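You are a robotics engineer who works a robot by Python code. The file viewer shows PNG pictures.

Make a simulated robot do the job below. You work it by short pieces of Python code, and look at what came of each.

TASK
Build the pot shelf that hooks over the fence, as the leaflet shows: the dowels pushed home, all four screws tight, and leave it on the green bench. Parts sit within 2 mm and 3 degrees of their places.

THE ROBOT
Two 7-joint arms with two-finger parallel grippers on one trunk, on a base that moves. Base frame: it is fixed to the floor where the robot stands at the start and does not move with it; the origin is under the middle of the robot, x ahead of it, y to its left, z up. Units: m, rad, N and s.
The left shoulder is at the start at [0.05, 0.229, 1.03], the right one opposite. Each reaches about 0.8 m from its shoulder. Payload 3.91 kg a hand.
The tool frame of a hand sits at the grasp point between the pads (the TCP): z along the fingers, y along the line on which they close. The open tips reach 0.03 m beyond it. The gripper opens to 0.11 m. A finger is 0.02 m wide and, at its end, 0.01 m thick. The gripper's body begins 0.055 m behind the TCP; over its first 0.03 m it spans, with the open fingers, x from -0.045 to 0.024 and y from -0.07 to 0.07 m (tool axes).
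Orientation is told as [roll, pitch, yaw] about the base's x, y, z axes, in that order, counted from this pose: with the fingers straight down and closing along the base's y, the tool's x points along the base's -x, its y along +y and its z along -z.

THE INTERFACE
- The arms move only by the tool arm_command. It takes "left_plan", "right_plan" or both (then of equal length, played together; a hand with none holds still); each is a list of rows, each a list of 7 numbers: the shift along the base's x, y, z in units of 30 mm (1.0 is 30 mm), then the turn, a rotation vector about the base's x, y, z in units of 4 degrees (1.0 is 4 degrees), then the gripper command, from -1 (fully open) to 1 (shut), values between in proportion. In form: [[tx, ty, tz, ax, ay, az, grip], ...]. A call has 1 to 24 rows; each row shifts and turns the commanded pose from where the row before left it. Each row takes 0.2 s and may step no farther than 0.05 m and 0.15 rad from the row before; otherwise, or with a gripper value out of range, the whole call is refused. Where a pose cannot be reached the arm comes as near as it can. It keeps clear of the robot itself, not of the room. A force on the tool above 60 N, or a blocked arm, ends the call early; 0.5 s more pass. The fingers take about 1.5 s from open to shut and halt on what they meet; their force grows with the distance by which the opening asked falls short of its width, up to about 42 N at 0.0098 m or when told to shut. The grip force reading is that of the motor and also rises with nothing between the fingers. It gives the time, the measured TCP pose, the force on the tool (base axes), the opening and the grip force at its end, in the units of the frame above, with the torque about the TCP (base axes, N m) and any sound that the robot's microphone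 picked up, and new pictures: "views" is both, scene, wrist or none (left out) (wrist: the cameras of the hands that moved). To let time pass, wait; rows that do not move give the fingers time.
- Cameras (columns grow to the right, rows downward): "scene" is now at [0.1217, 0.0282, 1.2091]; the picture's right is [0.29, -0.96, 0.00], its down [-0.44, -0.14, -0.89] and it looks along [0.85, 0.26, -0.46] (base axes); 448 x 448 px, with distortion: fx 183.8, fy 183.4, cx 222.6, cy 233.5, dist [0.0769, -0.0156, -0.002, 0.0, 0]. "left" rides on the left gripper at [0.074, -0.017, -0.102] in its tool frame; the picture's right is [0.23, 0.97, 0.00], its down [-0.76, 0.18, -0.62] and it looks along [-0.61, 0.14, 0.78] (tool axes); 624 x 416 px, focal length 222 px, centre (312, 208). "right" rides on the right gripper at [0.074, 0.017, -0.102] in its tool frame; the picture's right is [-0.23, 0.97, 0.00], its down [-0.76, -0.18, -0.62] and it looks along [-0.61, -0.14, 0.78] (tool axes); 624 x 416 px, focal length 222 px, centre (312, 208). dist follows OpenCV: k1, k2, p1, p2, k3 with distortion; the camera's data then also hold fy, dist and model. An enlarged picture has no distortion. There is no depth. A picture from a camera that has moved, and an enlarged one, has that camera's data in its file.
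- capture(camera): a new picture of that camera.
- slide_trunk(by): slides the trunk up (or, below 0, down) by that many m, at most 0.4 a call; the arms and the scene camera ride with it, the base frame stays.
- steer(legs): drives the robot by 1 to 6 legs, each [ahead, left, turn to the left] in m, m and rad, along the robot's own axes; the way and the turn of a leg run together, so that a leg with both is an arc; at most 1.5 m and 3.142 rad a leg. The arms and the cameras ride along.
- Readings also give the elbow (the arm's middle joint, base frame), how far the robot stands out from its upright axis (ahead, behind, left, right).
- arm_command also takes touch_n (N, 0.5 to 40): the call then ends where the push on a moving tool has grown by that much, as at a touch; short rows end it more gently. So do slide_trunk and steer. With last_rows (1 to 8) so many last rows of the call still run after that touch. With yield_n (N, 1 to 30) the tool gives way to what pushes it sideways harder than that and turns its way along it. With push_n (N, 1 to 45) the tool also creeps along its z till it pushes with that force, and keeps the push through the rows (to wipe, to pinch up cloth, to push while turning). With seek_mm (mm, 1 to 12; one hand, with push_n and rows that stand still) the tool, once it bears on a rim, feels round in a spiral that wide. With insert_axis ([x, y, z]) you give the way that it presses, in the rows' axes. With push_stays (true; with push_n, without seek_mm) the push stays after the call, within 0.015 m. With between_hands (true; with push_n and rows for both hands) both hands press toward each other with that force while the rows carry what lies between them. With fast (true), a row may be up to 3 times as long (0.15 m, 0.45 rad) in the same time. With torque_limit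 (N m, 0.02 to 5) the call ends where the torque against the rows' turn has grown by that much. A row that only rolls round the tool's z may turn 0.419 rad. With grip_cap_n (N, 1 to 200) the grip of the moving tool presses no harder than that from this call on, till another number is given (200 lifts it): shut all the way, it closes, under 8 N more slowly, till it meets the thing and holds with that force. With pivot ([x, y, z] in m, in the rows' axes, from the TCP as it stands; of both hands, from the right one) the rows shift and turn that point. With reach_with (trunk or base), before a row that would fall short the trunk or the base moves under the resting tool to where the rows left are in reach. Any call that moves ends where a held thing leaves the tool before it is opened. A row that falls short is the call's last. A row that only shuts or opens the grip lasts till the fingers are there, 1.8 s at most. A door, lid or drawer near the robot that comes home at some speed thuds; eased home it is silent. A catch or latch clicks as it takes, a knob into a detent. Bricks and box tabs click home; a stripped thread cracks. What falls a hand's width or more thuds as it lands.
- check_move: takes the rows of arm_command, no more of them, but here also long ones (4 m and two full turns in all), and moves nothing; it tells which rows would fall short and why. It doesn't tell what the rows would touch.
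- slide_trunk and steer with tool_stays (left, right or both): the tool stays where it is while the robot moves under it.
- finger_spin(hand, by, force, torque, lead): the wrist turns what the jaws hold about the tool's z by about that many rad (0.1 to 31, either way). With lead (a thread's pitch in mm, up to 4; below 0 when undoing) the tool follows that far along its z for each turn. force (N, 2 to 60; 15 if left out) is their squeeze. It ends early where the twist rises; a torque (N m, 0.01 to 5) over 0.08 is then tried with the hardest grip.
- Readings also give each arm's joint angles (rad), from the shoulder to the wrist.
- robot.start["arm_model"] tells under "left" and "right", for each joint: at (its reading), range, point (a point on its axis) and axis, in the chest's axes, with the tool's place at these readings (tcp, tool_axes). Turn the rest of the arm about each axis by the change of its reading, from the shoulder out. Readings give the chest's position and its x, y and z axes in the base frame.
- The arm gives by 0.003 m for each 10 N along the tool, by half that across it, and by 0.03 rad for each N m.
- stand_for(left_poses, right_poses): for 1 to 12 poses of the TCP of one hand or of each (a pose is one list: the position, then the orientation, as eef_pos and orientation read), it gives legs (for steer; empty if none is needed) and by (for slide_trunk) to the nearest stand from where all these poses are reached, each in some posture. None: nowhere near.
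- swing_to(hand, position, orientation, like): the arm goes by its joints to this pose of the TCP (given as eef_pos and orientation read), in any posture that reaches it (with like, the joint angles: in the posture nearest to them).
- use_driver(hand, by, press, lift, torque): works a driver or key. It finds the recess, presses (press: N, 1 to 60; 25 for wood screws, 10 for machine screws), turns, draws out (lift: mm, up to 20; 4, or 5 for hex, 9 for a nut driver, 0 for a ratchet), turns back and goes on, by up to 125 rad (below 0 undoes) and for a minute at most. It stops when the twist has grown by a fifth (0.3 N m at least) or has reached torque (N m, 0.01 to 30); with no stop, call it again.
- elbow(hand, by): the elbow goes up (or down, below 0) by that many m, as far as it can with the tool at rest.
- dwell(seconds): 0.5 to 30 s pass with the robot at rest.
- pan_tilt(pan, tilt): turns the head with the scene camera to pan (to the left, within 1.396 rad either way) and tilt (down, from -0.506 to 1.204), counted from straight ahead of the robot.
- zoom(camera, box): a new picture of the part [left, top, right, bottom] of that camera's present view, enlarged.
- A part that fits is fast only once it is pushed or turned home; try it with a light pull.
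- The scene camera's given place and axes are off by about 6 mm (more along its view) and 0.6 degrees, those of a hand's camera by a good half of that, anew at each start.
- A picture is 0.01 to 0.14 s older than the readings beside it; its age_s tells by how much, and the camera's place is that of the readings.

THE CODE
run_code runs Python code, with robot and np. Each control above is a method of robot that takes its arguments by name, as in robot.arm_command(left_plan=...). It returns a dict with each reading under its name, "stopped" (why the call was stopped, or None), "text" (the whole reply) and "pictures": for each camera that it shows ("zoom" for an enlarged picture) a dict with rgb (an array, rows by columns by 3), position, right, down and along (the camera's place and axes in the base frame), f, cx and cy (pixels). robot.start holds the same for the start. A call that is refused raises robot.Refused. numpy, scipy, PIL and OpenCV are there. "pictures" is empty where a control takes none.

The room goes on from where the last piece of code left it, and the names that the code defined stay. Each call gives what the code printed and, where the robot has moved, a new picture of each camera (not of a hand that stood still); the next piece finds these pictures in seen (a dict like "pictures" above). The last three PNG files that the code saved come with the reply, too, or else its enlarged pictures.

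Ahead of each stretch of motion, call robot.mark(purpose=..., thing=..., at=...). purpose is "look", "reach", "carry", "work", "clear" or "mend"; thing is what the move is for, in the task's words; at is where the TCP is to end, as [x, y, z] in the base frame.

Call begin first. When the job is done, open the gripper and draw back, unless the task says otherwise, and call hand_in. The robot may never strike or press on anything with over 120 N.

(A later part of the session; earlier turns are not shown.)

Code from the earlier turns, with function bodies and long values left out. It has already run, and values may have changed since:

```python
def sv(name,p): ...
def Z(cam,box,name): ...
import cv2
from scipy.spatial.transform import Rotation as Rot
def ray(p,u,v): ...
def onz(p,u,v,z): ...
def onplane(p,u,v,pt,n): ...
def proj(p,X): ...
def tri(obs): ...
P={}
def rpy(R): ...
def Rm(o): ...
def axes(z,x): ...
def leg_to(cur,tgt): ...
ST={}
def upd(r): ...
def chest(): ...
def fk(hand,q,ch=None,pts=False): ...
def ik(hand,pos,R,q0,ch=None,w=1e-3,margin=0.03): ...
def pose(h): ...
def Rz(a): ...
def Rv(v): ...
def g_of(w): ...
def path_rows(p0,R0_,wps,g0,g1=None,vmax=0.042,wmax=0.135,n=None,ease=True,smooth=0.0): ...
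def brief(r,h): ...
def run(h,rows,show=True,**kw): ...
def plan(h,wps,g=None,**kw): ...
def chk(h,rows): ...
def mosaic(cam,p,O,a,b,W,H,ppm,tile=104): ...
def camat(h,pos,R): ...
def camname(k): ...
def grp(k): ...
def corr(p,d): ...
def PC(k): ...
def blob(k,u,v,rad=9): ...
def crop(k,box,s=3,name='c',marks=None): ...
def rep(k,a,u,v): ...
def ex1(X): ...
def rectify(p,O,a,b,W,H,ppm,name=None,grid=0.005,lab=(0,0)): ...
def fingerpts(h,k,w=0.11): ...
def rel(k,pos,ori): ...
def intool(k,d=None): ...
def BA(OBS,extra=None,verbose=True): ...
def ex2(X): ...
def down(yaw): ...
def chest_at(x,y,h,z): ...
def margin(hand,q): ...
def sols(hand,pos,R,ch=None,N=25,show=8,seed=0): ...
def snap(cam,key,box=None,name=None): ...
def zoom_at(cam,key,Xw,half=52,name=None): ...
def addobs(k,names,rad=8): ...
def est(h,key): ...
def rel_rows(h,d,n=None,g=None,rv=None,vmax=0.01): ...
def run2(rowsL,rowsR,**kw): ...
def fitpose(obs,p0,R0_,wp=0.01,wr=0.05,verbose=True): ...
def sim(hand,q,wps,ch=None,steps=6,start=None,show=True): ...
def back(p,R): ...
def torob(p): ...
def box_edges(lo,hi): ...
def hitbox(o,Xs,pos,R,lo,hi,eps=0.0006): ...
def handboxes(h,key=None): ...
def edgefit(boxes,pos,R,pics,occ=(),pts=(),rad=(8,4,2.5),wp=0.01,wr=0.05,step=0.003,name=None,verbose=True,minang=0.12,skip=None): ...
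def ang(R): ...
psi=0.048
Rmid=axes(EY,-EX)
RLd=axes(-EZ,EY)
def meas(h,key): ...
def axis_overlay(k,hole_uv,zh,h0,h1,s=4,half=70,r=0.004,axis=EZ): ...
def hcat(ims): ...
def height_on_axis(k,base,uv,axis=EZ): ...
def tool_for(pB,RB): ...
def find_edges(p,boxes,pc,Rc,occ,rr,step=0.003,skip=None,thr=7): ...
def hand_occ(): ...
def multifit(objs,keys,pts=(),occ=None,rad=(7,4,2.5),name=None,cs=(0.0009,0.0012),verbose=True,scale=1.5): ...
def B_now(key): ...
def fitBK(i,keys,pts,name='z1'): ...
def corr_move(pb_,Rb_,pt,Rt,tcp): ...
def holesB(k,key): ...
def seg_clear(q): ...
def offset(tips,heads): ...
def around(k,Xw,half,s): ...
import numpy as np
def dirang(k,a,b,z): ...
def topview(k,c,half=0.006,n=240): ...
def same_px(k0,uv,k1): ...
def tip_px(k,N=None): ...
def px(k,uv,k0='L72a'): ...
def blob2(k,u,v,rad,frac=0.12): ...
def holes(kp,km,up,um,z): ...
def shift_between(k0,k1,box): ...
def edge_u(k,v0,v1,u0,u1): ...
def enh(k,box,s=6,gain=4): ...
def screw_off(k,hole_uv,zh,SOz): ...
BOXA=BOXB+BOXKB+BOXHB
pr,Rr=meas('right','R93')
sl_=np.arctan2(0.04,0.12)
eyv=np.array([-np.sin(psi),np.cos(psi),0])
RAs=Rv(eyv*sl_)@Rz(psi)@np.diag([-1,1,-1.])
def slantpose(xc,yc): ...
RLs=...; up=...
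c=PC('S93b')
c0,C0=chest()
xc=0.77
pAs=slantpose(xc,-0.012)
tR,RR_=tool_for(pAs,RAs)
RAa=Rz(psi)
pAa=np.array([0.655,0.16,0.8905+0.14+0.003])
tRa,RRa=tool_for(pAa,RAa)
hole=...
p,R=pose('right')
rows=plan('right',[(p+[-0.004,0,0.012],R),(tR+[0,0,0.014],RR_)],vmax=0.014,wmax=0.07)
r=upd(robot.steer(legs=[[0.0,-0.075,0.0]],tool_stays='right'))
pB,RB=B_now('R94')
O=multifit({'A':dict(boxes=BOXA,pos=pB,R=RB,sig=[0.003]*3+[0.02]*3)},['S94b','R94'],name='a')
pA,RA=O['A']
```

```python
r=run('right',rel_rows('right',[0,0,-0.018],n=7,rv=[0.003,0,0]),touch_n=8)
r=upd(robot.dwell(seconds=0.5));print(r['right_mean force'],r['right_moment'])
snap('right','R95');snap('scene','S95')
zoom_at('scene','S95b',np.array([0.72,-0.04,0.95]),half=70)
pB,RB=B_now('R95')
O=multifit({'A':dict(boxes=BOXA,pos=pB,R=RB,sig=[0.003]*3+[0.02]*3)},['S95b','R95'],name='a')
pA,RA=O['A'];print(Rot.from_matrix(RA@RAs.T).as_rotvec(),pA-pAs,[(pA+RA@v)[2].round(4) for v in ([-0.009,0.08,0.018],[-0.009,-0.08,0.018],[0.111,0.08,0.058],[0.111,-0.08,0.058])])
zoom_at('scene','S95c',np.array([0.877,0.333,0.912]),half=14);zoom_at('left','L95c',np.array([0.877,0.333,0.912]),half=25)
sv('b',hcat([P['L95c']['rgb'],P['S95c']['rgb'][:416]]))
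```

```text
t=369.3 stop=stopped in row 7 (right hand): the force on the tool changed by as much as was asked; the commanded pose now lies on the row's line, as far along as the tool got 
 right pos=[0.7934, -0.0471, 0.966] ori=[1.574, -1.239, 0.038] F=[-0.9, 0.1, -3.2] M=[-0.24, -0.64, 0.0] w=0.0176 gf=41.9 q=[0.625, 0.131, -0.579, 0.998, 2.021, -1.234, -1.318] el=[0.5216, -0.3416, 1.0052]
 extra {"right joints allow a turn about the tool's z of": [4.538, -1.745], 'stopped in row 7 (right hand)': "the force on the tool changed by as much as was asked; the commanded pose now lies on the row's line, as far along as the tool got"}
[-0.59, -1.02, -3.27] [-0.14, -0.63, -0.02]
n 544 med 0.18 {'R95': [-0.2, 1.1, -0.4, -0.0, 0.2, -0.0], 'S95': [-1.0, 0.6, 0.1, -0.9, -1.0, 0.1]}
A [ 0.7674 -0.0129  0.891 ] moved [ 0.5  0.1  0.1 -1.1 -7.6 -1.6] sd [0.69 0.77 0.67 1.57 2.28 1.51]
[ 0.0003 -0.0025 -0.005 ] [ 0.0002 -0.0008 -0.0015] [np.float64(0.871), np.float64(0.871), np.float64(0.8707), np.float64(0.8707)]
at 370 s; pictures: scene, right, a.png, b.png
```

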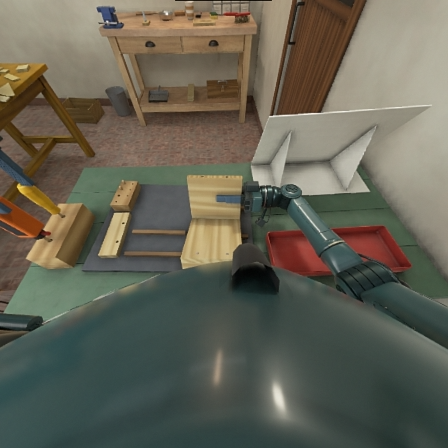

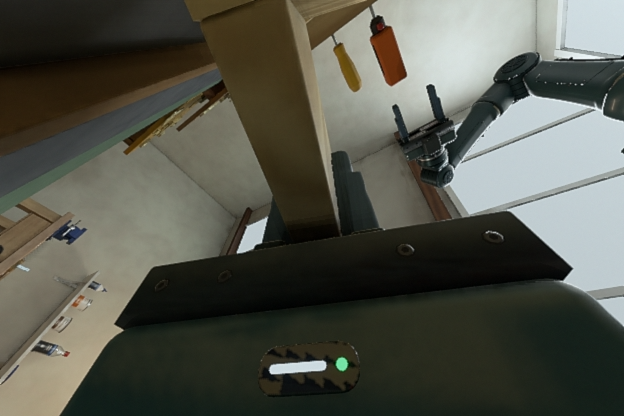

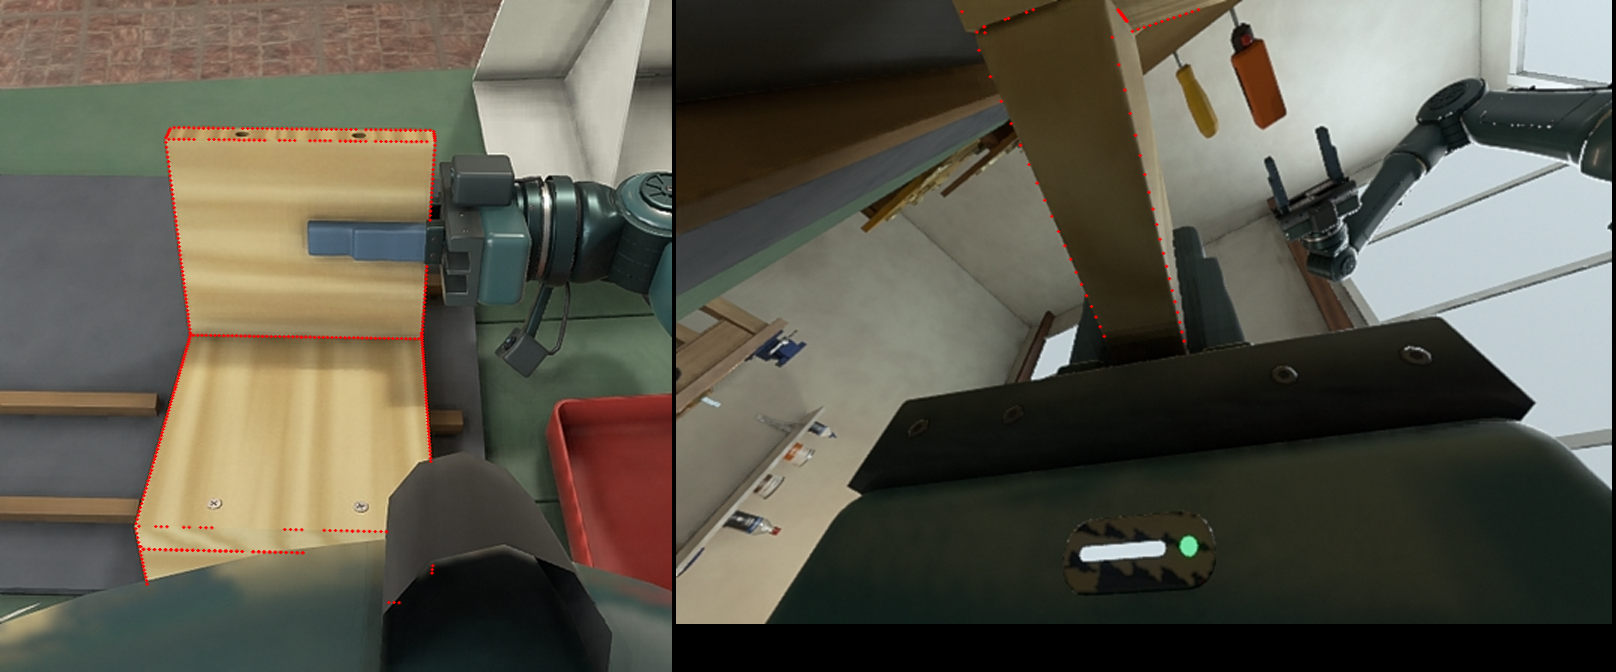

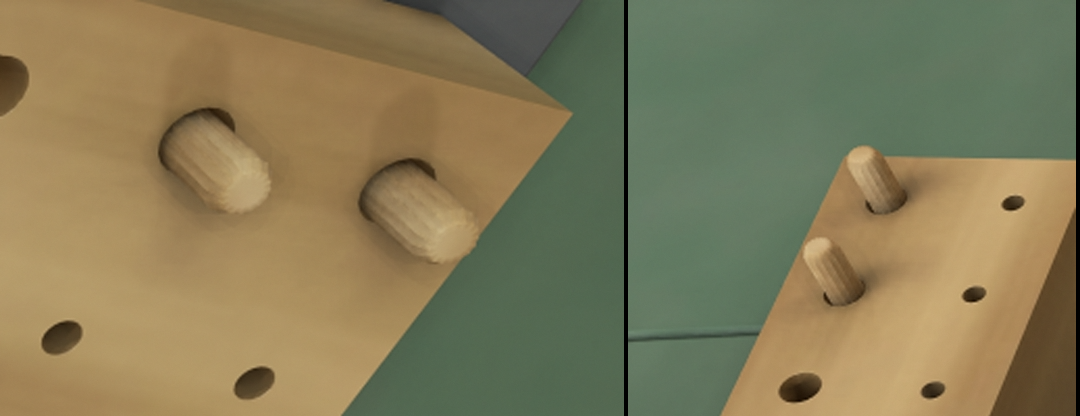

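```python
d2,e=tri([(PC('L95c'),249,188),(PC('S95c'),191,244)]);d3,e2=tri([(PC('L95c'),456,238),(PC('S95c'),235,152.5)]);print(d2,e,d3,e2)
gd=np.array([d2[0],d2[1],0.936])
robot.mark(purpose='reach',thing='second dowel',at=[float(x) for x in gd])
wL=[(np.array([0.72,0.325,1.10]),RLd),(gd+[-0.015,0,0.06],RLd),(gd+[0,0,0.02],RLd)]
r=run('left',plan('left',wL,g=g_of(0.018),vmax=0.034))
zoom_at('left','L96a',d2,half=60);zoom_at('scene','S96a',d2+[0,0,0.008],half=14)
sv('a',hcat([P['L96a']['rgb'],P['S96a']['rgb'][:416]]))
```

```text
[0.8633 0.3343 0.917 ] [0.0001, 0.0001] [0.8936 0.3355 0.9168] [0.0001, 0.0001]
t=373.2 stop=None 
 left pos=[0.8648, 0.3348, 0.9585] ori=[0.0, 0.001, -1.524] F=[-0.7, -0.3, 0.2] M=[0.04, 0.01, 0.01] w=0.0179 gf=0.0 q=[1.29, 0.782, -1.361, 0.895, 1.41, -1.454, -1.401] el=[0.5629, 0.353, 1.187]
 extra {"left joints allow a turn about the tool's z of": [1.571, -4.363]}
at 373 s; pictures: scene, left, a.png
```

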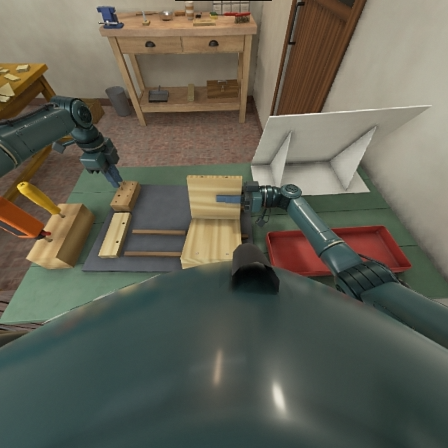

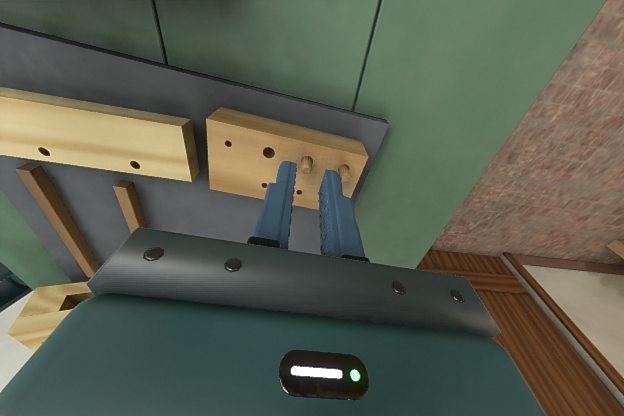

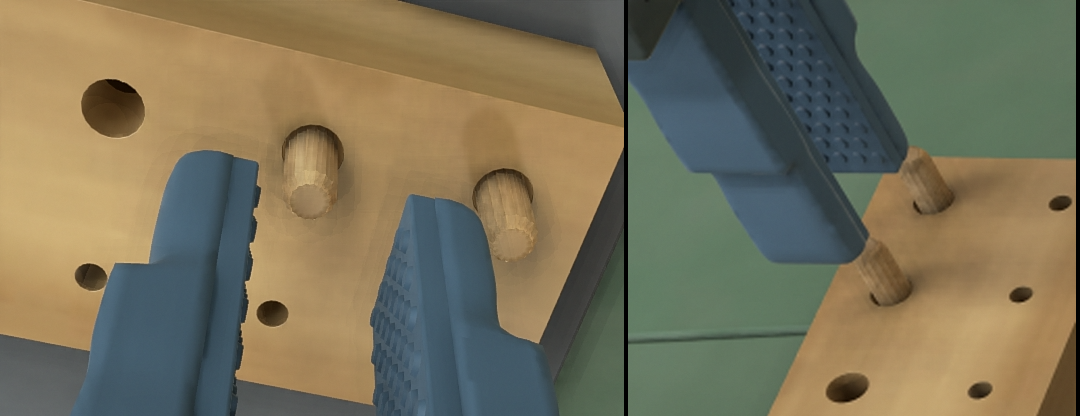

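```python
pe,Re=est('left','L96a');c=PC('L96a')
dt=onz(c,311,201,0.9165);print(dt,pe,(dt-pe)*1000)
print('fingertip mid',onplane(c,258,161,pe+Re@[0,0,0.03],Re[:,2])-pe,onplane(c,411,195,pe+Re@[0,0,0.03],Re[:,2])-pe)
pl=meas('left','L96a')[0]
d=np.array([dt[0]-pe[0],dt[1]-pe[1],0.9362-pl[2]]);print(d)
```

```text
[0.8629 0.3349 0.9165] [0.8638 0.3359 0.9584] [ -0.9016  -1.0618 -41.8642]
fingertip mid [-0.0103  0.0091 -0.03  ] [ 0.0099  0.0098 -0.03  ]
[-0.0009 -0.0011 -0.0222]
at 373 s; pictures: none, as the robot has not moved
```

```python
r=run('left',rel_rows('left',[d[0],d[1],-0.008],n=1)+rel_rows('left',[0,0,d[2]+0.008],n=3),touch_n=8)
if not r['stopped']:
    r=run('left',[[0,0,0,0,0,0,1.0]])
    snap('left','L97')
    robot.mark(purpose='carry',thing='second dowel',at=[0.83,-0.046,1.08])
    r=run('left',rel_rows('left',[0,0,0.024],n=3)+rel_rows('left',[0,0,0.012],n=1))
    pl,Rl=pose('left');tipd=pl+Rl@[0,0,0.045]
    zoom_at('left','L98a',tipd,half=45);zoom_at('scene','S98a',tipd,half=14)
    sv('a',hcat([P['L98a']['rgb'],P['S98a']['rgb'][:416]]))
```

```text
t=374.5 stop=None 
 left pos=[0.8639, 0.3335, 0.9363] ori=[0.001, -0.001, -1.525] F=[-0.4, -0.4, 0.2] M=[0.01, 0.0, -0.01] w=0.0179 gf=0.0 q=[1.25, 0.763, -1.36, 0.867, 1.403, -1.414, -1.412] el=[0.5651, 0.347, 1.1784]
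 extra {"left joints allow a turn about the tool's z of": [1.571, -4.363]}
t=375.3 stop=None 
 left pos=[0.8639, 0.3335, 0.9361] ori=[0.001, -0.001, -1.525] F=[0.3, -0.2, -0.2] M=[0.02, 0.03, 0.02] w=0.0065 gf=42.0 q=[1.25, 0.761, -1.36, 0.866, 1.403, -1.414, -1.412] el=[0.5678, 0.3457, 1.1757]
 extra {'left_mean force': [0.27, -0.23, 0.11], 'right_mean force': [0.69, -1.4, -1.72], "left joints allow a turn about the tool's z of": [1.571, -4.363]}
t=376.6 stop=None 
 left pos=[0.8629, 0.3335, 0.9724] ori=[0.001, -0.001, -1.525] F=[0.5, -0.1, -0.5] M=[-0.02, -0.02, 0.01] w=0.0065 gf=42.0 q=[1.325, 0.799, -1.386, 0.929, 1.429, -1.475, -1.386] el=[0.5643, 0.3546, 1.1948]
 extra {"left joints allow a turn about the tool's z of": [1.571, -4.363]}
at 377 s; pictures: scene, left, a.png
```

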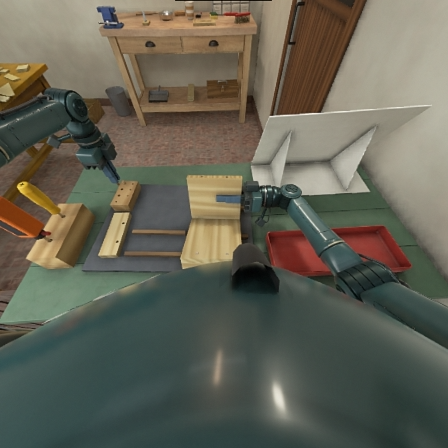

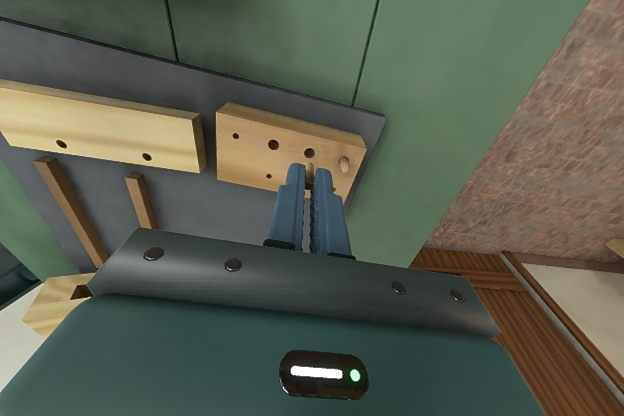

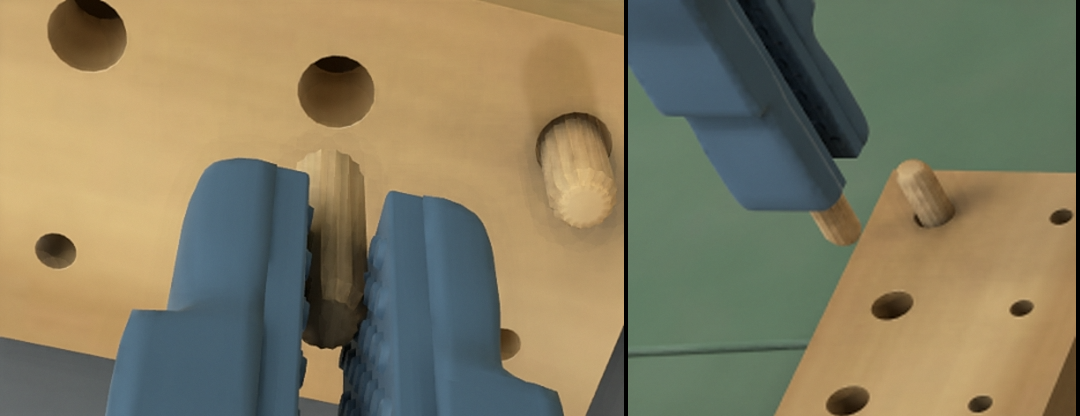

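```python
def circ(c,ax,r,n=40):
    ax=np.array(ax,float);ax/=np.linalg.norm(ax);a=np.cross(ax,[0,1,0.01]);a/=np.linalg.norm(a);b=np.cross(ax,a);t=np.linspace(0,2*np.pi,n,endpoint=False)
    return c+r*(np.cos(t)[:,None]*a+np.sin(t)[:,None]*b)
def ov(k,ptsl,cam=None,box=None,s=2):
    im=cv2.resize(P[k]['rgb'],None,fx=s,fy=s,interpolation=cv2.INTER_CUBIC).copy();c=PC(k) if cam is None else cam
    for pts_,col in ptsl:
        for u,v in proj(c,pts_): cv2.circle(im,(int((u+0.5)*s*4),int((v+0.5)*s*4)),4,col,-1,cv2.LINE_AA,2)
    if box: im=im[box[1]*s:box[3]*s,box[0]*s:box[2]*s]
    return im
pe,Re=est('left','L98a')
tp_,e=tri([(PC('L98a'),330,172),(PC('S98a'),216,234)]);print(Re.T@(tp_-pe),e)
top_=onplane(PC('L98a'),332,323,pe+Re@[0,0,0.0198],Re[:,2]);print(Re.T@(top_-pe))
DT=np.array([0.0003,-0.0004,0.0498]);DTop=Re.T@(top_-pe)
def dowel_pts(pe,Re,DT,DTop):
    a=pe+Re@DT;b=pe+Re@DTop;ax=(a-b)/np.linalg.norm(a-b)
    return [(circ(a,ax,0.003),(255,0,0)),(circ(a-ax*0.0012,ax,0.004),(0,255,0)),(circ(b,ax,0.003),(255,0,0)),(circ(b+ax*0.0012,ax,0.004),(0,255,0))]
sv('a',hcat([ov('L98a',dowel_pts(pe,Re,DT,DTop),box=(240,110,420,380),s=3),ov('S98a',dowel_pts(pe,Re,DT,DTop),box=(120,120,300,300),s=3)]))
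```

```text
[ 0.0009 -0.0002  0.0479] [0.0001, 0.0001]
[-0.0002  0.0007  0.0198]
at 377 s; pictures: a.png
```

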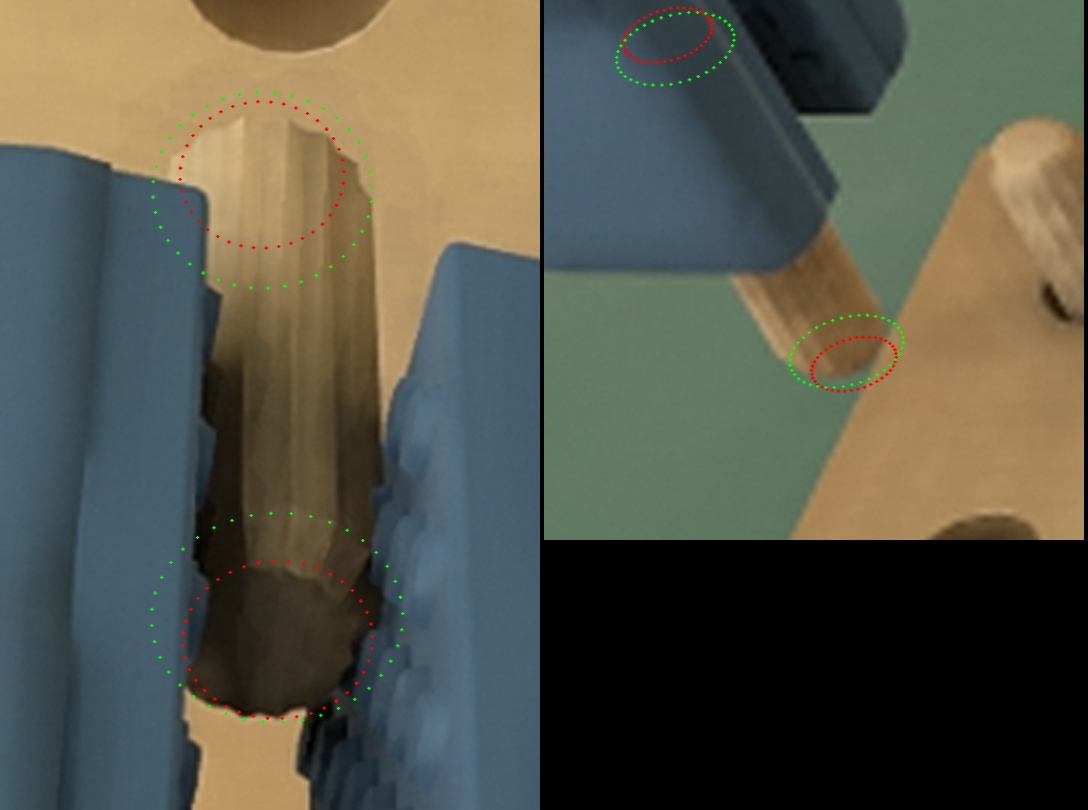

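```python
DT=np.array([0.0003,-0.0002,0.0485]);DTop=np.array([-0.0002,0.0005,0.0188])
pA=pA+[0,0,0.001]
RLs=np.stack([RA[:,1],-RA[:,0],RA[:,2]],1);up=-RA[:,2]
holeM=pA+RA@[0,-0.035,-0.14];holeP=pA+RA@[0,0.035,-0.14]
hv=holeM+up*0.009-RLs@DT
robot.mark(purpose='carry',thing='second dowel',at=[float(x) for x in hv-up*0.015])
Rm_=Rv(eyv*sl_*0.5)@RLd
wL=[(np.array([0.845,0.22,1.06]),Rm_),(hv+up*0.02+[0,0.13,0],RLs),(hv+up*0.012+[0,0.01,0],RLs),(hv,RLs)]
q=sim('left',np.array(ST['left_joint angles']),wL)
rows=plan('left',wL,vmax=0.034);ck=chk('left',rows)
if 'every row is in reach' in ck['text']:
    r=run('left',rows)
    zoom_at('left','L99a',holeM,half=45);zoom_at('scene','S99a',holeM+up*0.006,half=14)
    sv('a',hcat([P['L99a']['rgb'],P['S99a']['rgb'][:416]]))
```

```text
[0.845 0.22  1.06 ] [ 1.47  0.67 -1.38  1.08  1.51 -1.79 -1.1 ] m 0.21 err 0.0 el [0.594 0.324 1.226]
[0.837 0.085 1.098] [ 1.54  0.34 -1.36  0.91  1.62 -1.96 -0.9 ] m 0.05 err 0.0 el [0.636 0.232 1.242]
[ 0.835 -0.035  1.091] [ 1.55  0.03 -1.37  0.68  1.62 -1.91 -0.82] m 0.05 err 0.0 el [0.646 0.134 1.244]
[ 0.831 -0.046  1.079] [ 1.53  0.01 -1.38  0.68  1.61 -1.89 -0.8 ] m 0.1 err 0.0 el [0.646 0.13  1.238]
every row is in reach
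t=379.8 stop=None 
 left pos=[0.8314, -0.0426, 1.0785] ori=[-0.317, 0.001, -1.522] F=[-0.1, -0.2, -0.2] M=[0.02, 0.01, 0.01] w=0.0065 gf=42.5 q=[1.564, 0.031, -1.501, 0.71, 1.733, -1.841, -0.792] el=[0.6474, 0.1379, 1.2474]
 extra {"left joints allow a turn about the tool's z of": [2.094, -3.84]}
at 380 s; pictures: scene, left, a.png
```

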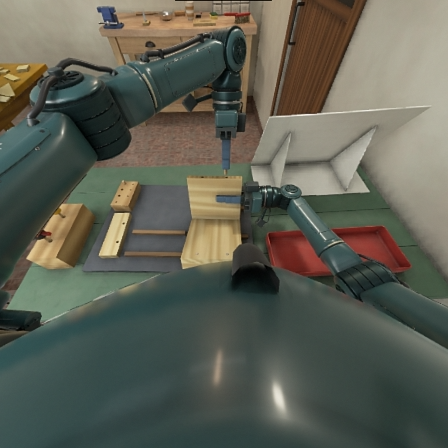

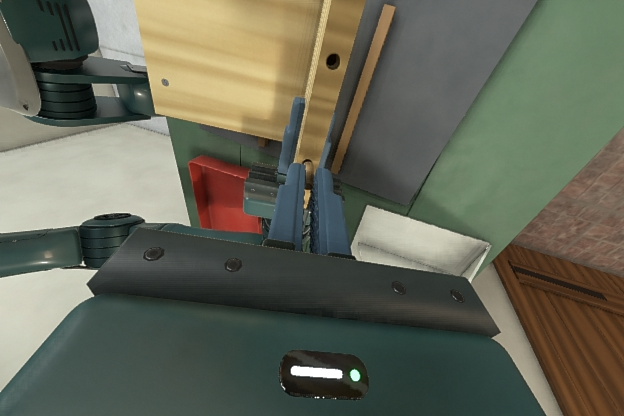

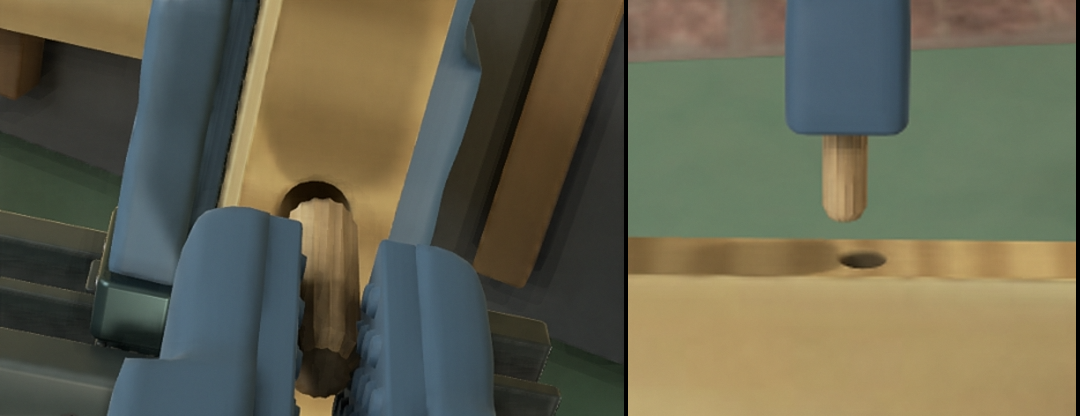

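```python
def dtip_px(k):
    pe,Re=est('left',k);return proj(PC(k),pe+Re@DT)[0]
print(dtip_px('L99a'))
d,a,b=offset([('L99a',*dtip_px('L99a')),('S99a',217,216.5)],[('L99a',315.5,212.5),('S99a',234.5,260)])
dl=RLs.T@d;print('in slant frame',dl*1000)
lat=RLs@[dl[0],dl[1],0]
r=run('left',rel_rows('left',lat-up*(dl[2]-0.003),n=2)+[[0,0,0,0,0,0,1.0]])
zoom_at('left','L100a',holeM,half=45);zoom_at('scene','S100a',holeM+up*0.006,half=14)
pe,Re=est('left','L100a')
sv('a',hcat([ov('L100a',dowel_pts(pe,Re,DT,DTop)[:2],s=1),P['S100a']['rgb'][:416]]));print(dtip_px('L100a'))
```

```text
[321.4721 222.3866]
tip [ 0.8157 -0.0439  1.0313] [0.0002, 0.0002] target [ 0.8133 -0.0472  1.0237] [0.0003, 0.0003] target-tip mm [-2.43 -3.28 -7.62]
in slant frame [-3.1768 -0.0507  8.0424]
t=380.6 stop=None 
 left pos=[0.8295, -0.0477, 1.0745] ori=[-0.317, 0.001, -1.522] F=[0.3, 0.1, -0.4] M=[0.01, -0.03, 0.01] w=0.0065 gf=41.8 q=[1.555, 0.028, -1.501, 0.716, 1.73, -1.834, -0.784] el=[0.6461, 0.1338, 1.2431]
 extra {"left joints allow a turn about the tool's z of": [2.094, -3.84]}
[314.4721 229.2866]
at 381 s; pictures: scene, left, a.png
```

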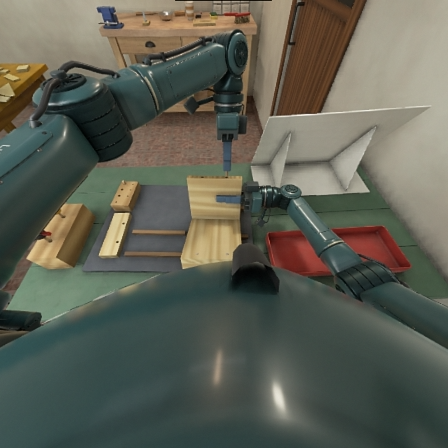

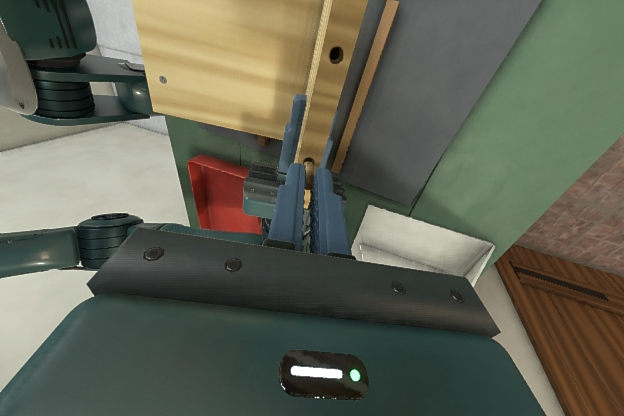

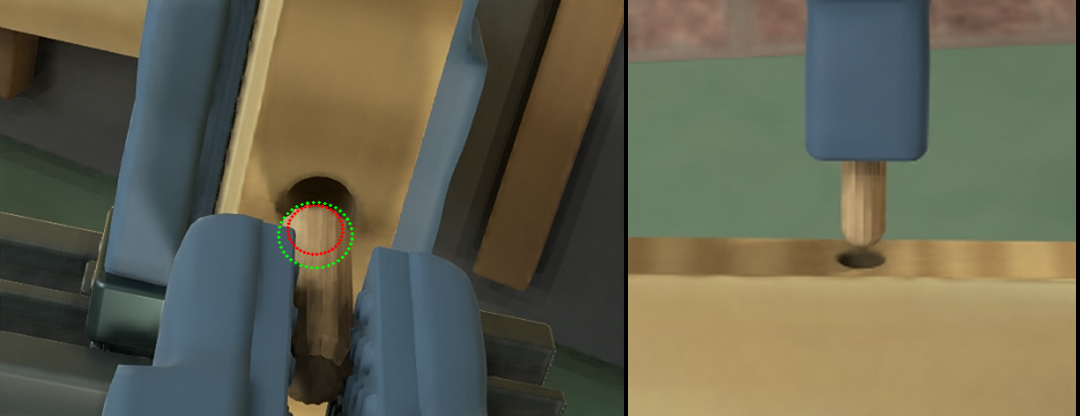

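```python
d,a,b=offset([('L100a',*dtip_px('L100a')),('S100a',235.5,242)],[('L100a',319,208.5),('S100a',232.7,259.5)])
dl=RLs.T@d;print('in slant frame',dl*1000)
lat=RLs@[dl[0],dl[1],0]*0.8
p0=meas('left','L100a')[0]+d
robot.mark(purpose='work',thing='second dowel',at=[float(x) for x in p0-up*0.007])
r=run('left',rel_rows('left',lat,n=1)+rel_rows('left',-up*(dl[2]+0.014),n=9),touch_n=10)
zoom_at('left','L101a',holeM,half=45);zoom_at('scene','S101a',holeM+up*0.006,half=14)
print('depth',(p0-meas('left','L101a')[0])@up)
sv('a',hcat([P['L101a']['rgb'],P['S101a']['rgb'][:416]]))
```

```text
tip [ 0.8145 -0.0475  1.0268] [0.0, 0.0] target [ 0.8137 -0.0469  1.0234] [0.0002, 0.0002] target-tip mm [-0.8   0.58 -3.42]
in slant frame [0.6178 0.3418 3.4913]
t=383.1 stop=stopped in row 10 (left hand): the force on the tool changed by as much as was asked; the commanded pose now lies on the row's line, as far along as the tool got 
 left pos=[0.8266, -0.0472, 1.0646] ori=[-0.317, 0.001, -1.522] F=[-1.0, 0.2, -1.2] M=[0.0, 0.0, 0.01] w=0.0065 gf=42.2 q=[1.536, 0.042, -1.496, 0.747, 1.717, -1.82, -0.768] el=[0.645, 0.139, 1.2392]
 extra {"left joints allow a turn about the tool's z of": [2.094, -3.84], 'stopped in row 10 (left hand)': "the force on the tool changed by as much as was asked; the commanded pose now lies on the row's line, as far along as the tool got"}
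depth 0.006451734340669387
at 383 s; pictures: scene, left, a.png
```

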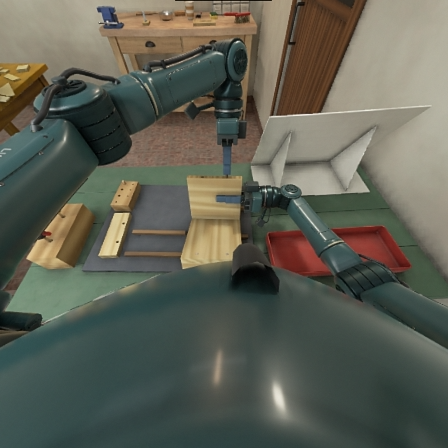

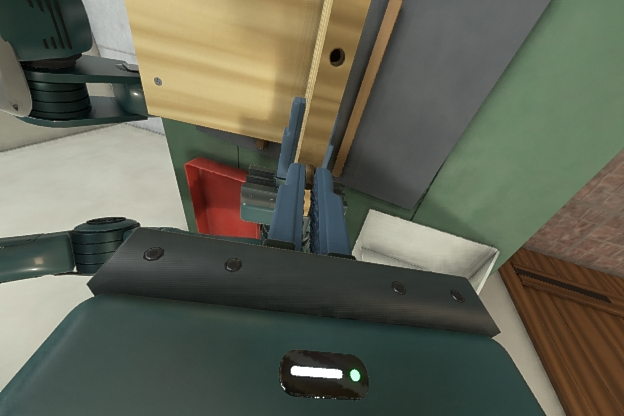

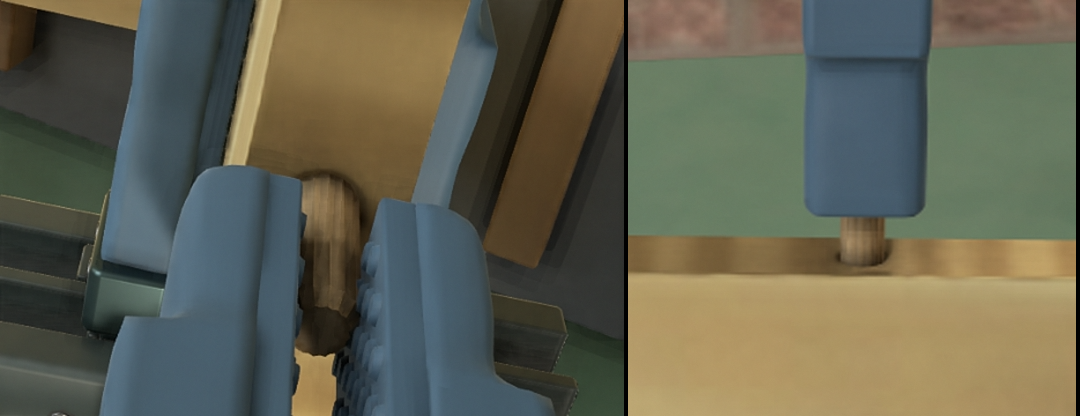

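```python
r=run('left',[[0,0,0,0,0,0,g_of(0.013)]],show=False)
r=run('left',rel_rows('left',up*0.017,n=2))
zoom_at('scene','S102a',holeM+up*0.012,half=14);zoom_at('left','L102a',holeM,half=45)
sv('a',hcat([P['L102a']['rgb'],P['S102a']['rgb'][:416]]))
```

```text
t=384.7 stop=None 
 left pos=[0.8324, -0.0485, 1.0808] ori=[-0.318, -0.001, -1.522] F=[-0.9, 0.2, -0.3] M=[-0.01, 0.01, 0.01] w=0.0131 gf=0.1 q=[1.564, 0.009, -1.484, 0.677, 1.717, -1.852, -0.799] el=[0.6479, 0.1303, 1.2489]
 extra {"left joints allow a turn about the tool's z of": [2.094, -3.84]}
at 385 s; pictures: scene, left, a.png
```

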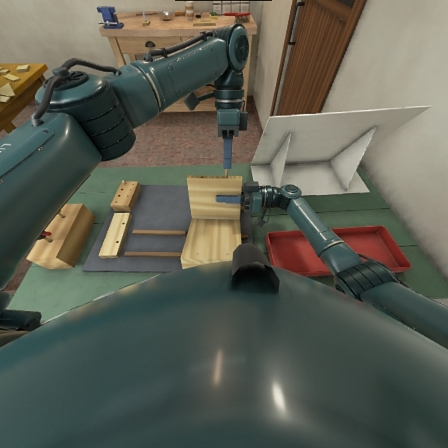

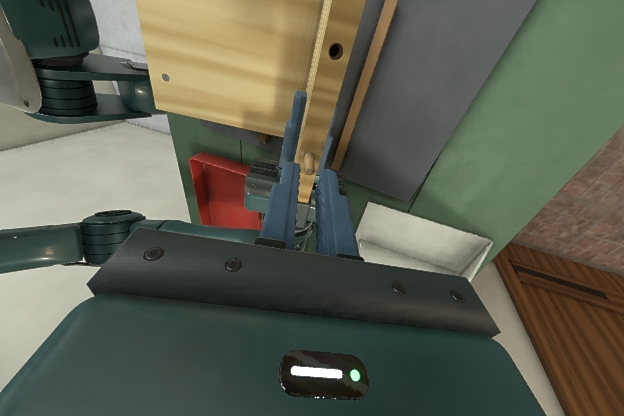

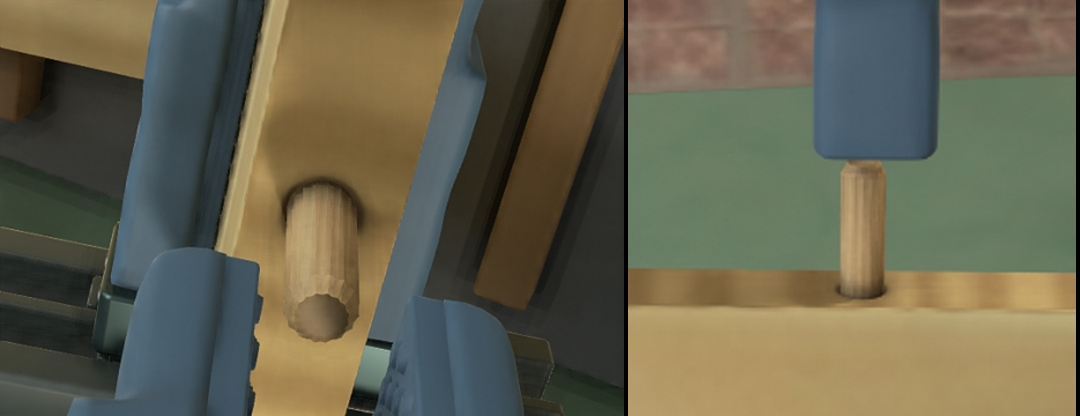

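```python
tp_,e=tri([(PC('L102a'),321.5,317),(PC('S102a'),235.5,163)]);pe,Re=est('left','L102a');tl=Re.T@(tp_-pe);print(tl,e,(tp_-holeM)@up)
if tl[2]>0.0325:
    r=run('left',rel_rows('left',Re@[tl[0],tl[1],0],n=1)+[[0,0,0,0,0,0,1.0]])
    r=run('left',[[0,0,0,0,0,0,1.0]]*14,push_n=44)
    zoom_at('scene','S103a',holeM+up*0.012,half=14);zoom_at('left','L103a',holeM,half=45);snap('right','R103')
    sv('a',hcat([P['L103a']['rgb'],P['S103a']['rgb'][:416]]));print((meas('left','L103a')[0]-holeM)@up-0.03)
```

```text
[0.002  0.0003 0.0357] [0.0, 0.0] 0.022102233872257862
t=385.3 stop=None 
 left pos=[0.8303, -0.0469, 1.0808] ori=[-0.318, -0.001, -1.522] F=[0.5, -0.9, -0.5] M=[0.02, 0.01, 0.0] w=0.0 gf=30.8 q=[1.564, 0.014, -1.484, 0.682, 1.717, -1.855, -0.799] el=[0.642, 0.1308, 1.2463]
 extra {"left joints allow a turn about the tool's z of": [2.094, -3.84]}
t=388.3 stop=None 
 left pos=[0.8247, -0.045, 1.0626] ori=[-0.302, -0.007, -1.523] F=[13.0, 3.0, 40.6] M=[0.06, -0.05, 0.04] w=0.0 gf=31.0 q=[1.522, 0.061, -1.471, 0.784, 1.693, -1.81, -0.754] el=[0.6484, 0.1442, 1.2348]
 extra {'left_mean force': [9.51, 1.44, 28.05], 'right_mean force': [2.24, 0.28, -5.65], "left joints allow a turn about the tool's z of": [2.269, -3.665]}
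0.00952463887337894
at 388 s; pictures: scene, left, a.png
```

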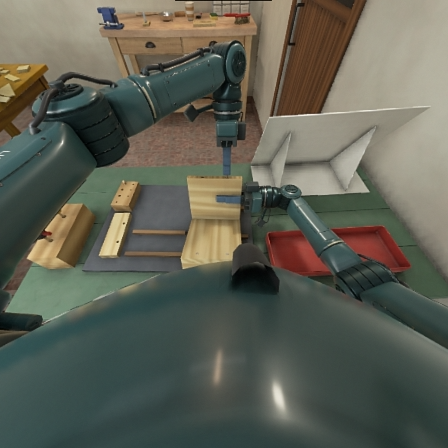

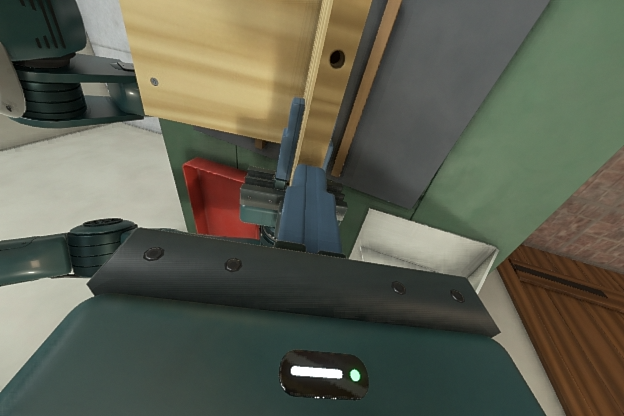

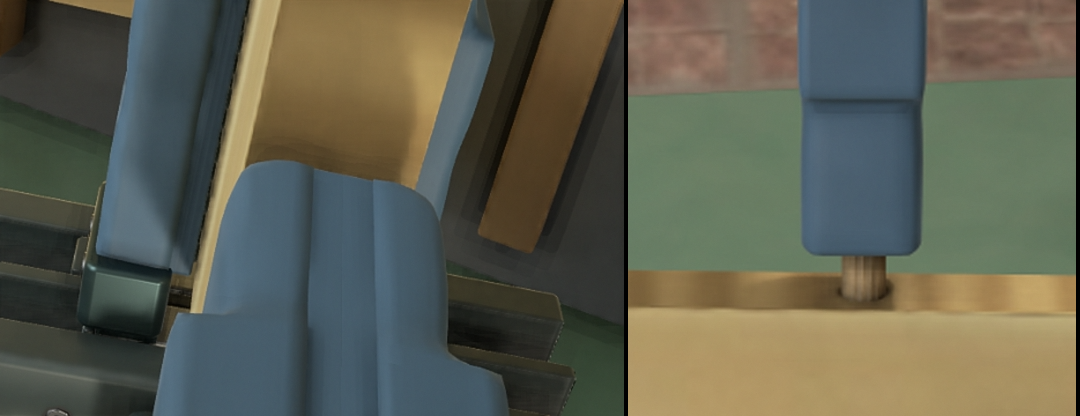

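```python
robot.mark(purpose='clear',thing='second dowel',at=[0.833,-0.045,1.085])
r=run('left',rel_rows('left',up*0.030,n=2)+rel_rows('left',up*0.014,n=1,g=g_of(0.018))+[[0,0,0,0,0,0,g_of(0.018)]])
zoom_at('scene','S104a',holeM+up*0.006,half=14);zoom_at('left','L104a',holeM,half=45);snap('left','L104')
sv('a',hcat([P['L104a']['rgb'],P['S104a']['rgb'][:416]]))
```

```text
t=389.5 stop=None 
 left pos=[0.8323, -0.045, 1.0825] ori=[-0.317, -0.001, -1.526] F=[0.1, -0.4, -0.8] M=[-0.01, 0.01, -0.02] w=0.0183 gf=0.0 q=[1.555, 0.021, -1.454, 0.693, 1.691, -1.866, -0.798] el=[0.6467, 0.1333, 1.2455]
 extra {"left joints allow a turn about the tool's z of": [2.094, -3.84]}
at 390 s; pictures: scene, left, a.png
```

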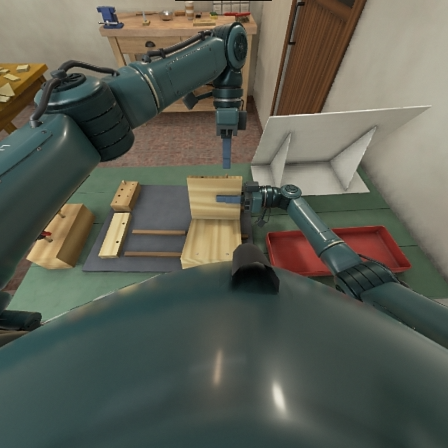

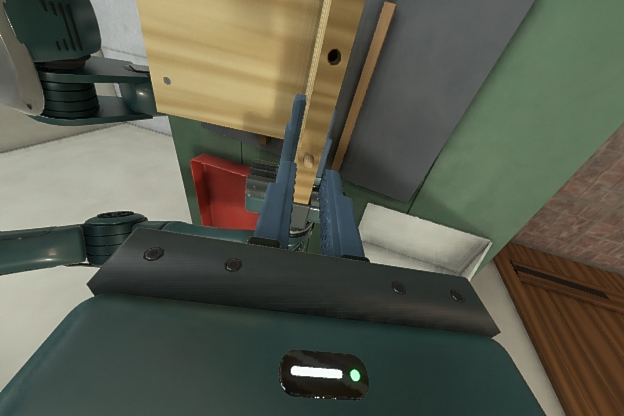

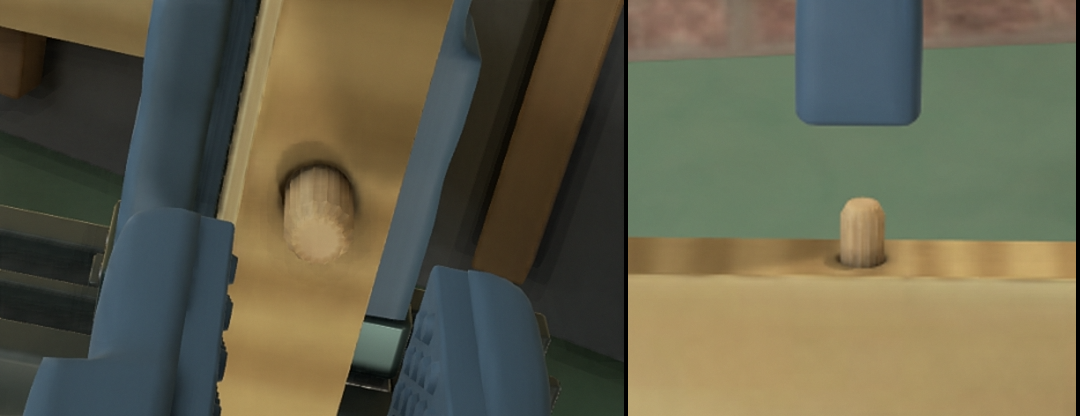

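```python
d,a,b=offset([('L104a',318,197),('S104a',233.5,260)],[('L104a',319.5,238),('S104a',234.5,202)]);print('proud',d@up)
gd=np.array([d3[0]-0.0004,d3[1]+0.0003,0.936])
robot.mark(purpose='reach',thing='third dowel',at=[float(x) for x in gd])
p,R=pose('left')
wL=[(p+[0.003,0.12,0.004],RLs),(np.array([0.87,0.25,1.03]),Rv(eyv*sl_*0.25)@RLd),(gd+[-0.003,-0.008,0.045],RLd),(gd+[0,0,0.02],RLd)]
q=sim('left',np.array(ST['left_joint angles']),wL+[(gd,RLd)])
rows=plan('left',wL,vmax=0.036);ck=chk('left',rows)
if 'every row is in reach' in ck['text']:
    r=run('left',rows)
    zoom_at('left','L105a',d3,half=60);zoom_at('scene','S105a',d3+[0,0,0.008],half=14)
    sv('a',hcat([P['L105a']['rgb'],P['S105a']['rgb'][:416]]))
```

```text
tip [ 0.8132 -0.0464  1.0232] [0.001, 0.001] target [ 0.8167 -0.0461  1.0331] [0.0011, 0.0011] target-tip mm [3.53 0.25 9.89]
proud 0.01049499988855047
[0.835 0.075 1.086] [ 1.55  0.34 -1.45  0.93  1.69 -1.9  -0.88] m 0.11 err 0.0 el [0.637 0.231 1.245]
[0.87 0.25 1.03] [ 1.48  0.67 -1.48  0.97  1.52 -1.63 -1.2 ] m 0.14 err 0.0 el [0.594 0.325 1.226]
[0.89  0.328 0.981] [ 1.4   0.67 -1.48  0.71  1.5  -1.46 -1.46] m 0.41 err 0.0 el [0.592 0.325 1.207]
[0.893 0.336 0.956] [ 1.36  0.62 -1.48  0.6   1.5  -1.41 -1.53] m 0.56 err 0.0 el [0.597 0.313 1.195]
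[0.893 0.336 0.936] [ 1.33  0.59 -1.48  0.54  1.51 -1.37 -1.56] m 0.51 err 0.0 el [0.6   0.305 1.186]
every row is in reach
t=392.6 stop=None 
 left pos=[0.8913, 0.338, 0.9564] ori=[-0.004, -0.004, -1.526] F=[-0.6, 0.0, 0.4] M=[-0.02, -0.01, -0.01] w=0.0183 gf=0.1 q=[1.36, 0.639, -1.475, 0.616, 1.501, -1.419, -1.532] el=[0.5942, 0.3156, 1.1916]
 extra {"left joints allow a turn about the tool's z of": [1.396, -4.538]}
at 393 s; pictures: scene, left, a.png
```

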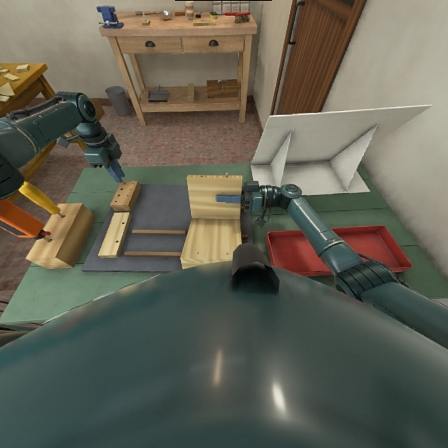

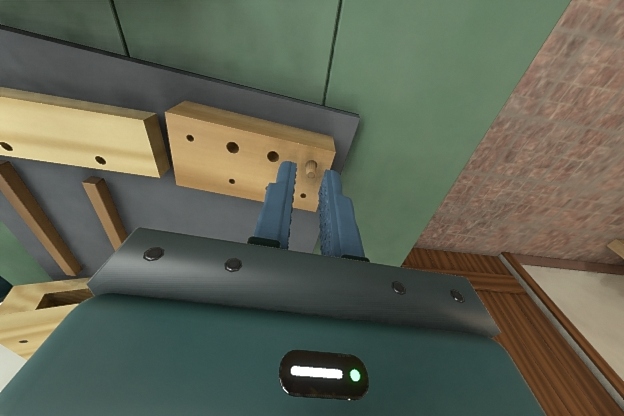

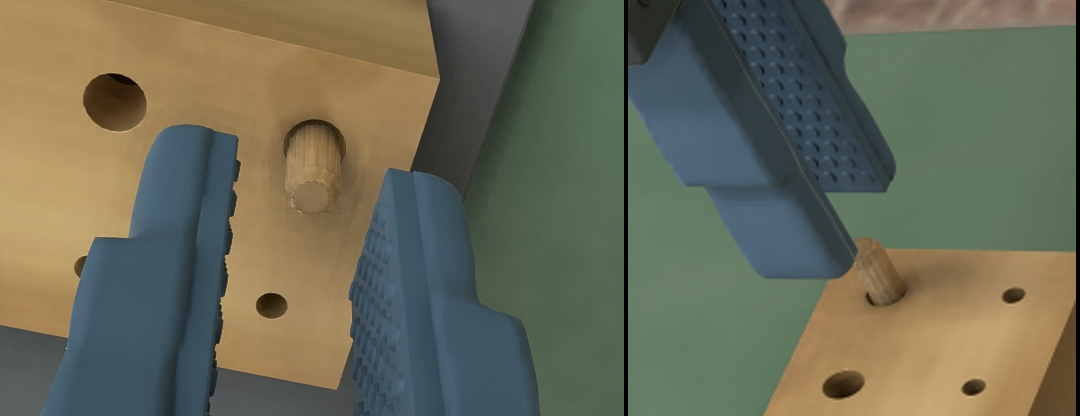

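```python
pe,Re=est('left','L105a');c=PC('L105a')
dt=onz(c,311,196,0.9165);print(dt,pe,(dt-pe)*1000)
pl=meas('left','L105a')[0]
ft=pe+Re@[0,0,0.025]
d=np.array([dt[0]-ft[0],dt[1]-ft[1],0.9362-pl[2]]);print(d)
r=run('left',rel_rows('left',[d[0],d[1],-0.007],n=1)+rel_rows('left',[0,0,d[2]+0.007],n=3),touch_n=8)
if not r['stopped']:
    r=run('left',[[0,0,0,0,0,0,1.0]])
    robot.mark(purpose='carry',thing='third dowel',at=[0.826,0.023,1.08])
    r=run('left',rel_rows('left',[0,0,0.024],n=3)+rel_rows('left',[0,0,0.012],n=1))
    pl,Rl=pose('left');tipd=pl+Rl@[0,0,0.045]
    zoom_at('left','L106a',tipd,half=45);zoom_at('scene','S106a',tipd,half=14)
    pe,Re=est('left','L106a')
    sv('a',hcat([ov('L106a',dowel_pts(pe,Re,DT,DTop),box=(240,110,420,380),s=3),ov('S106a',dowel_pts(pe,Re,DT,DTop),box=(120,120,300,300),s=3)]))
```

```text
[0.8928 0.3369 0.9165] [0.8906 0.3384 0.9546] [  2.1863  -1.484  -38.062 ]
[ 0.0022 -0.0014 -0.0193]
t=393.8 stop=None 
 left pos=[0.8946, 0.3335, 0.9354] ori=[-0.004, -0.002, -1.527] F=[-0.6, 0.0, -0.6] M=[-0.05, -0.01, 0.0] w=0.0183 gf=0.1 q=[1.328, 0.586, -1.466, 0.529, 1.497, -1.384, -1.569] el=[0.6, 0.3003, 1.1825]
 extra {"left joints allow a turn about the tool's z of": [1.396, -4.538]}
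t=394.6 stop=None 
 left pos=[0.8947, 0.3334, 0.9353] ori=[-0.006, -0.002, -1.527] F=[-0.4, -0.1, 0.1] M=[0.02, -0.01, -0.01] w=0.0062 gf=42.1 q=[1.328, 0.585, -1.466, 0.525, 1.497, -1.384, -1.569] el=[0.6004, 0.3032, 1.1842]
 extra {'left_mean force': [0.03, -0.12, 0.08], 'right_mean force': [0.34, -0.45, -4.04], "left joints allow a turn about the tool's z of": [1.396, -4.538]}
t=395.9 stop=None 
 left pos=[0.8956, 0.3336, 0.9717] ori=[-0.004, -0.002, -1.526] F=[0.3, 0.6, 0.1] M=[-0.02, 0.02, 0.02] w=0.0062 gf=41.7 q=[1.382, 0.625, -1.454, 0.599, 1.482, -1.452, -1.536] el=[0.6016, 0.3103, 1.2031]
 extra {"left joints allow a turn about the tool's z of": [1.396, -4.538]}
at 396 s; pictures: scene, left, a.png
```

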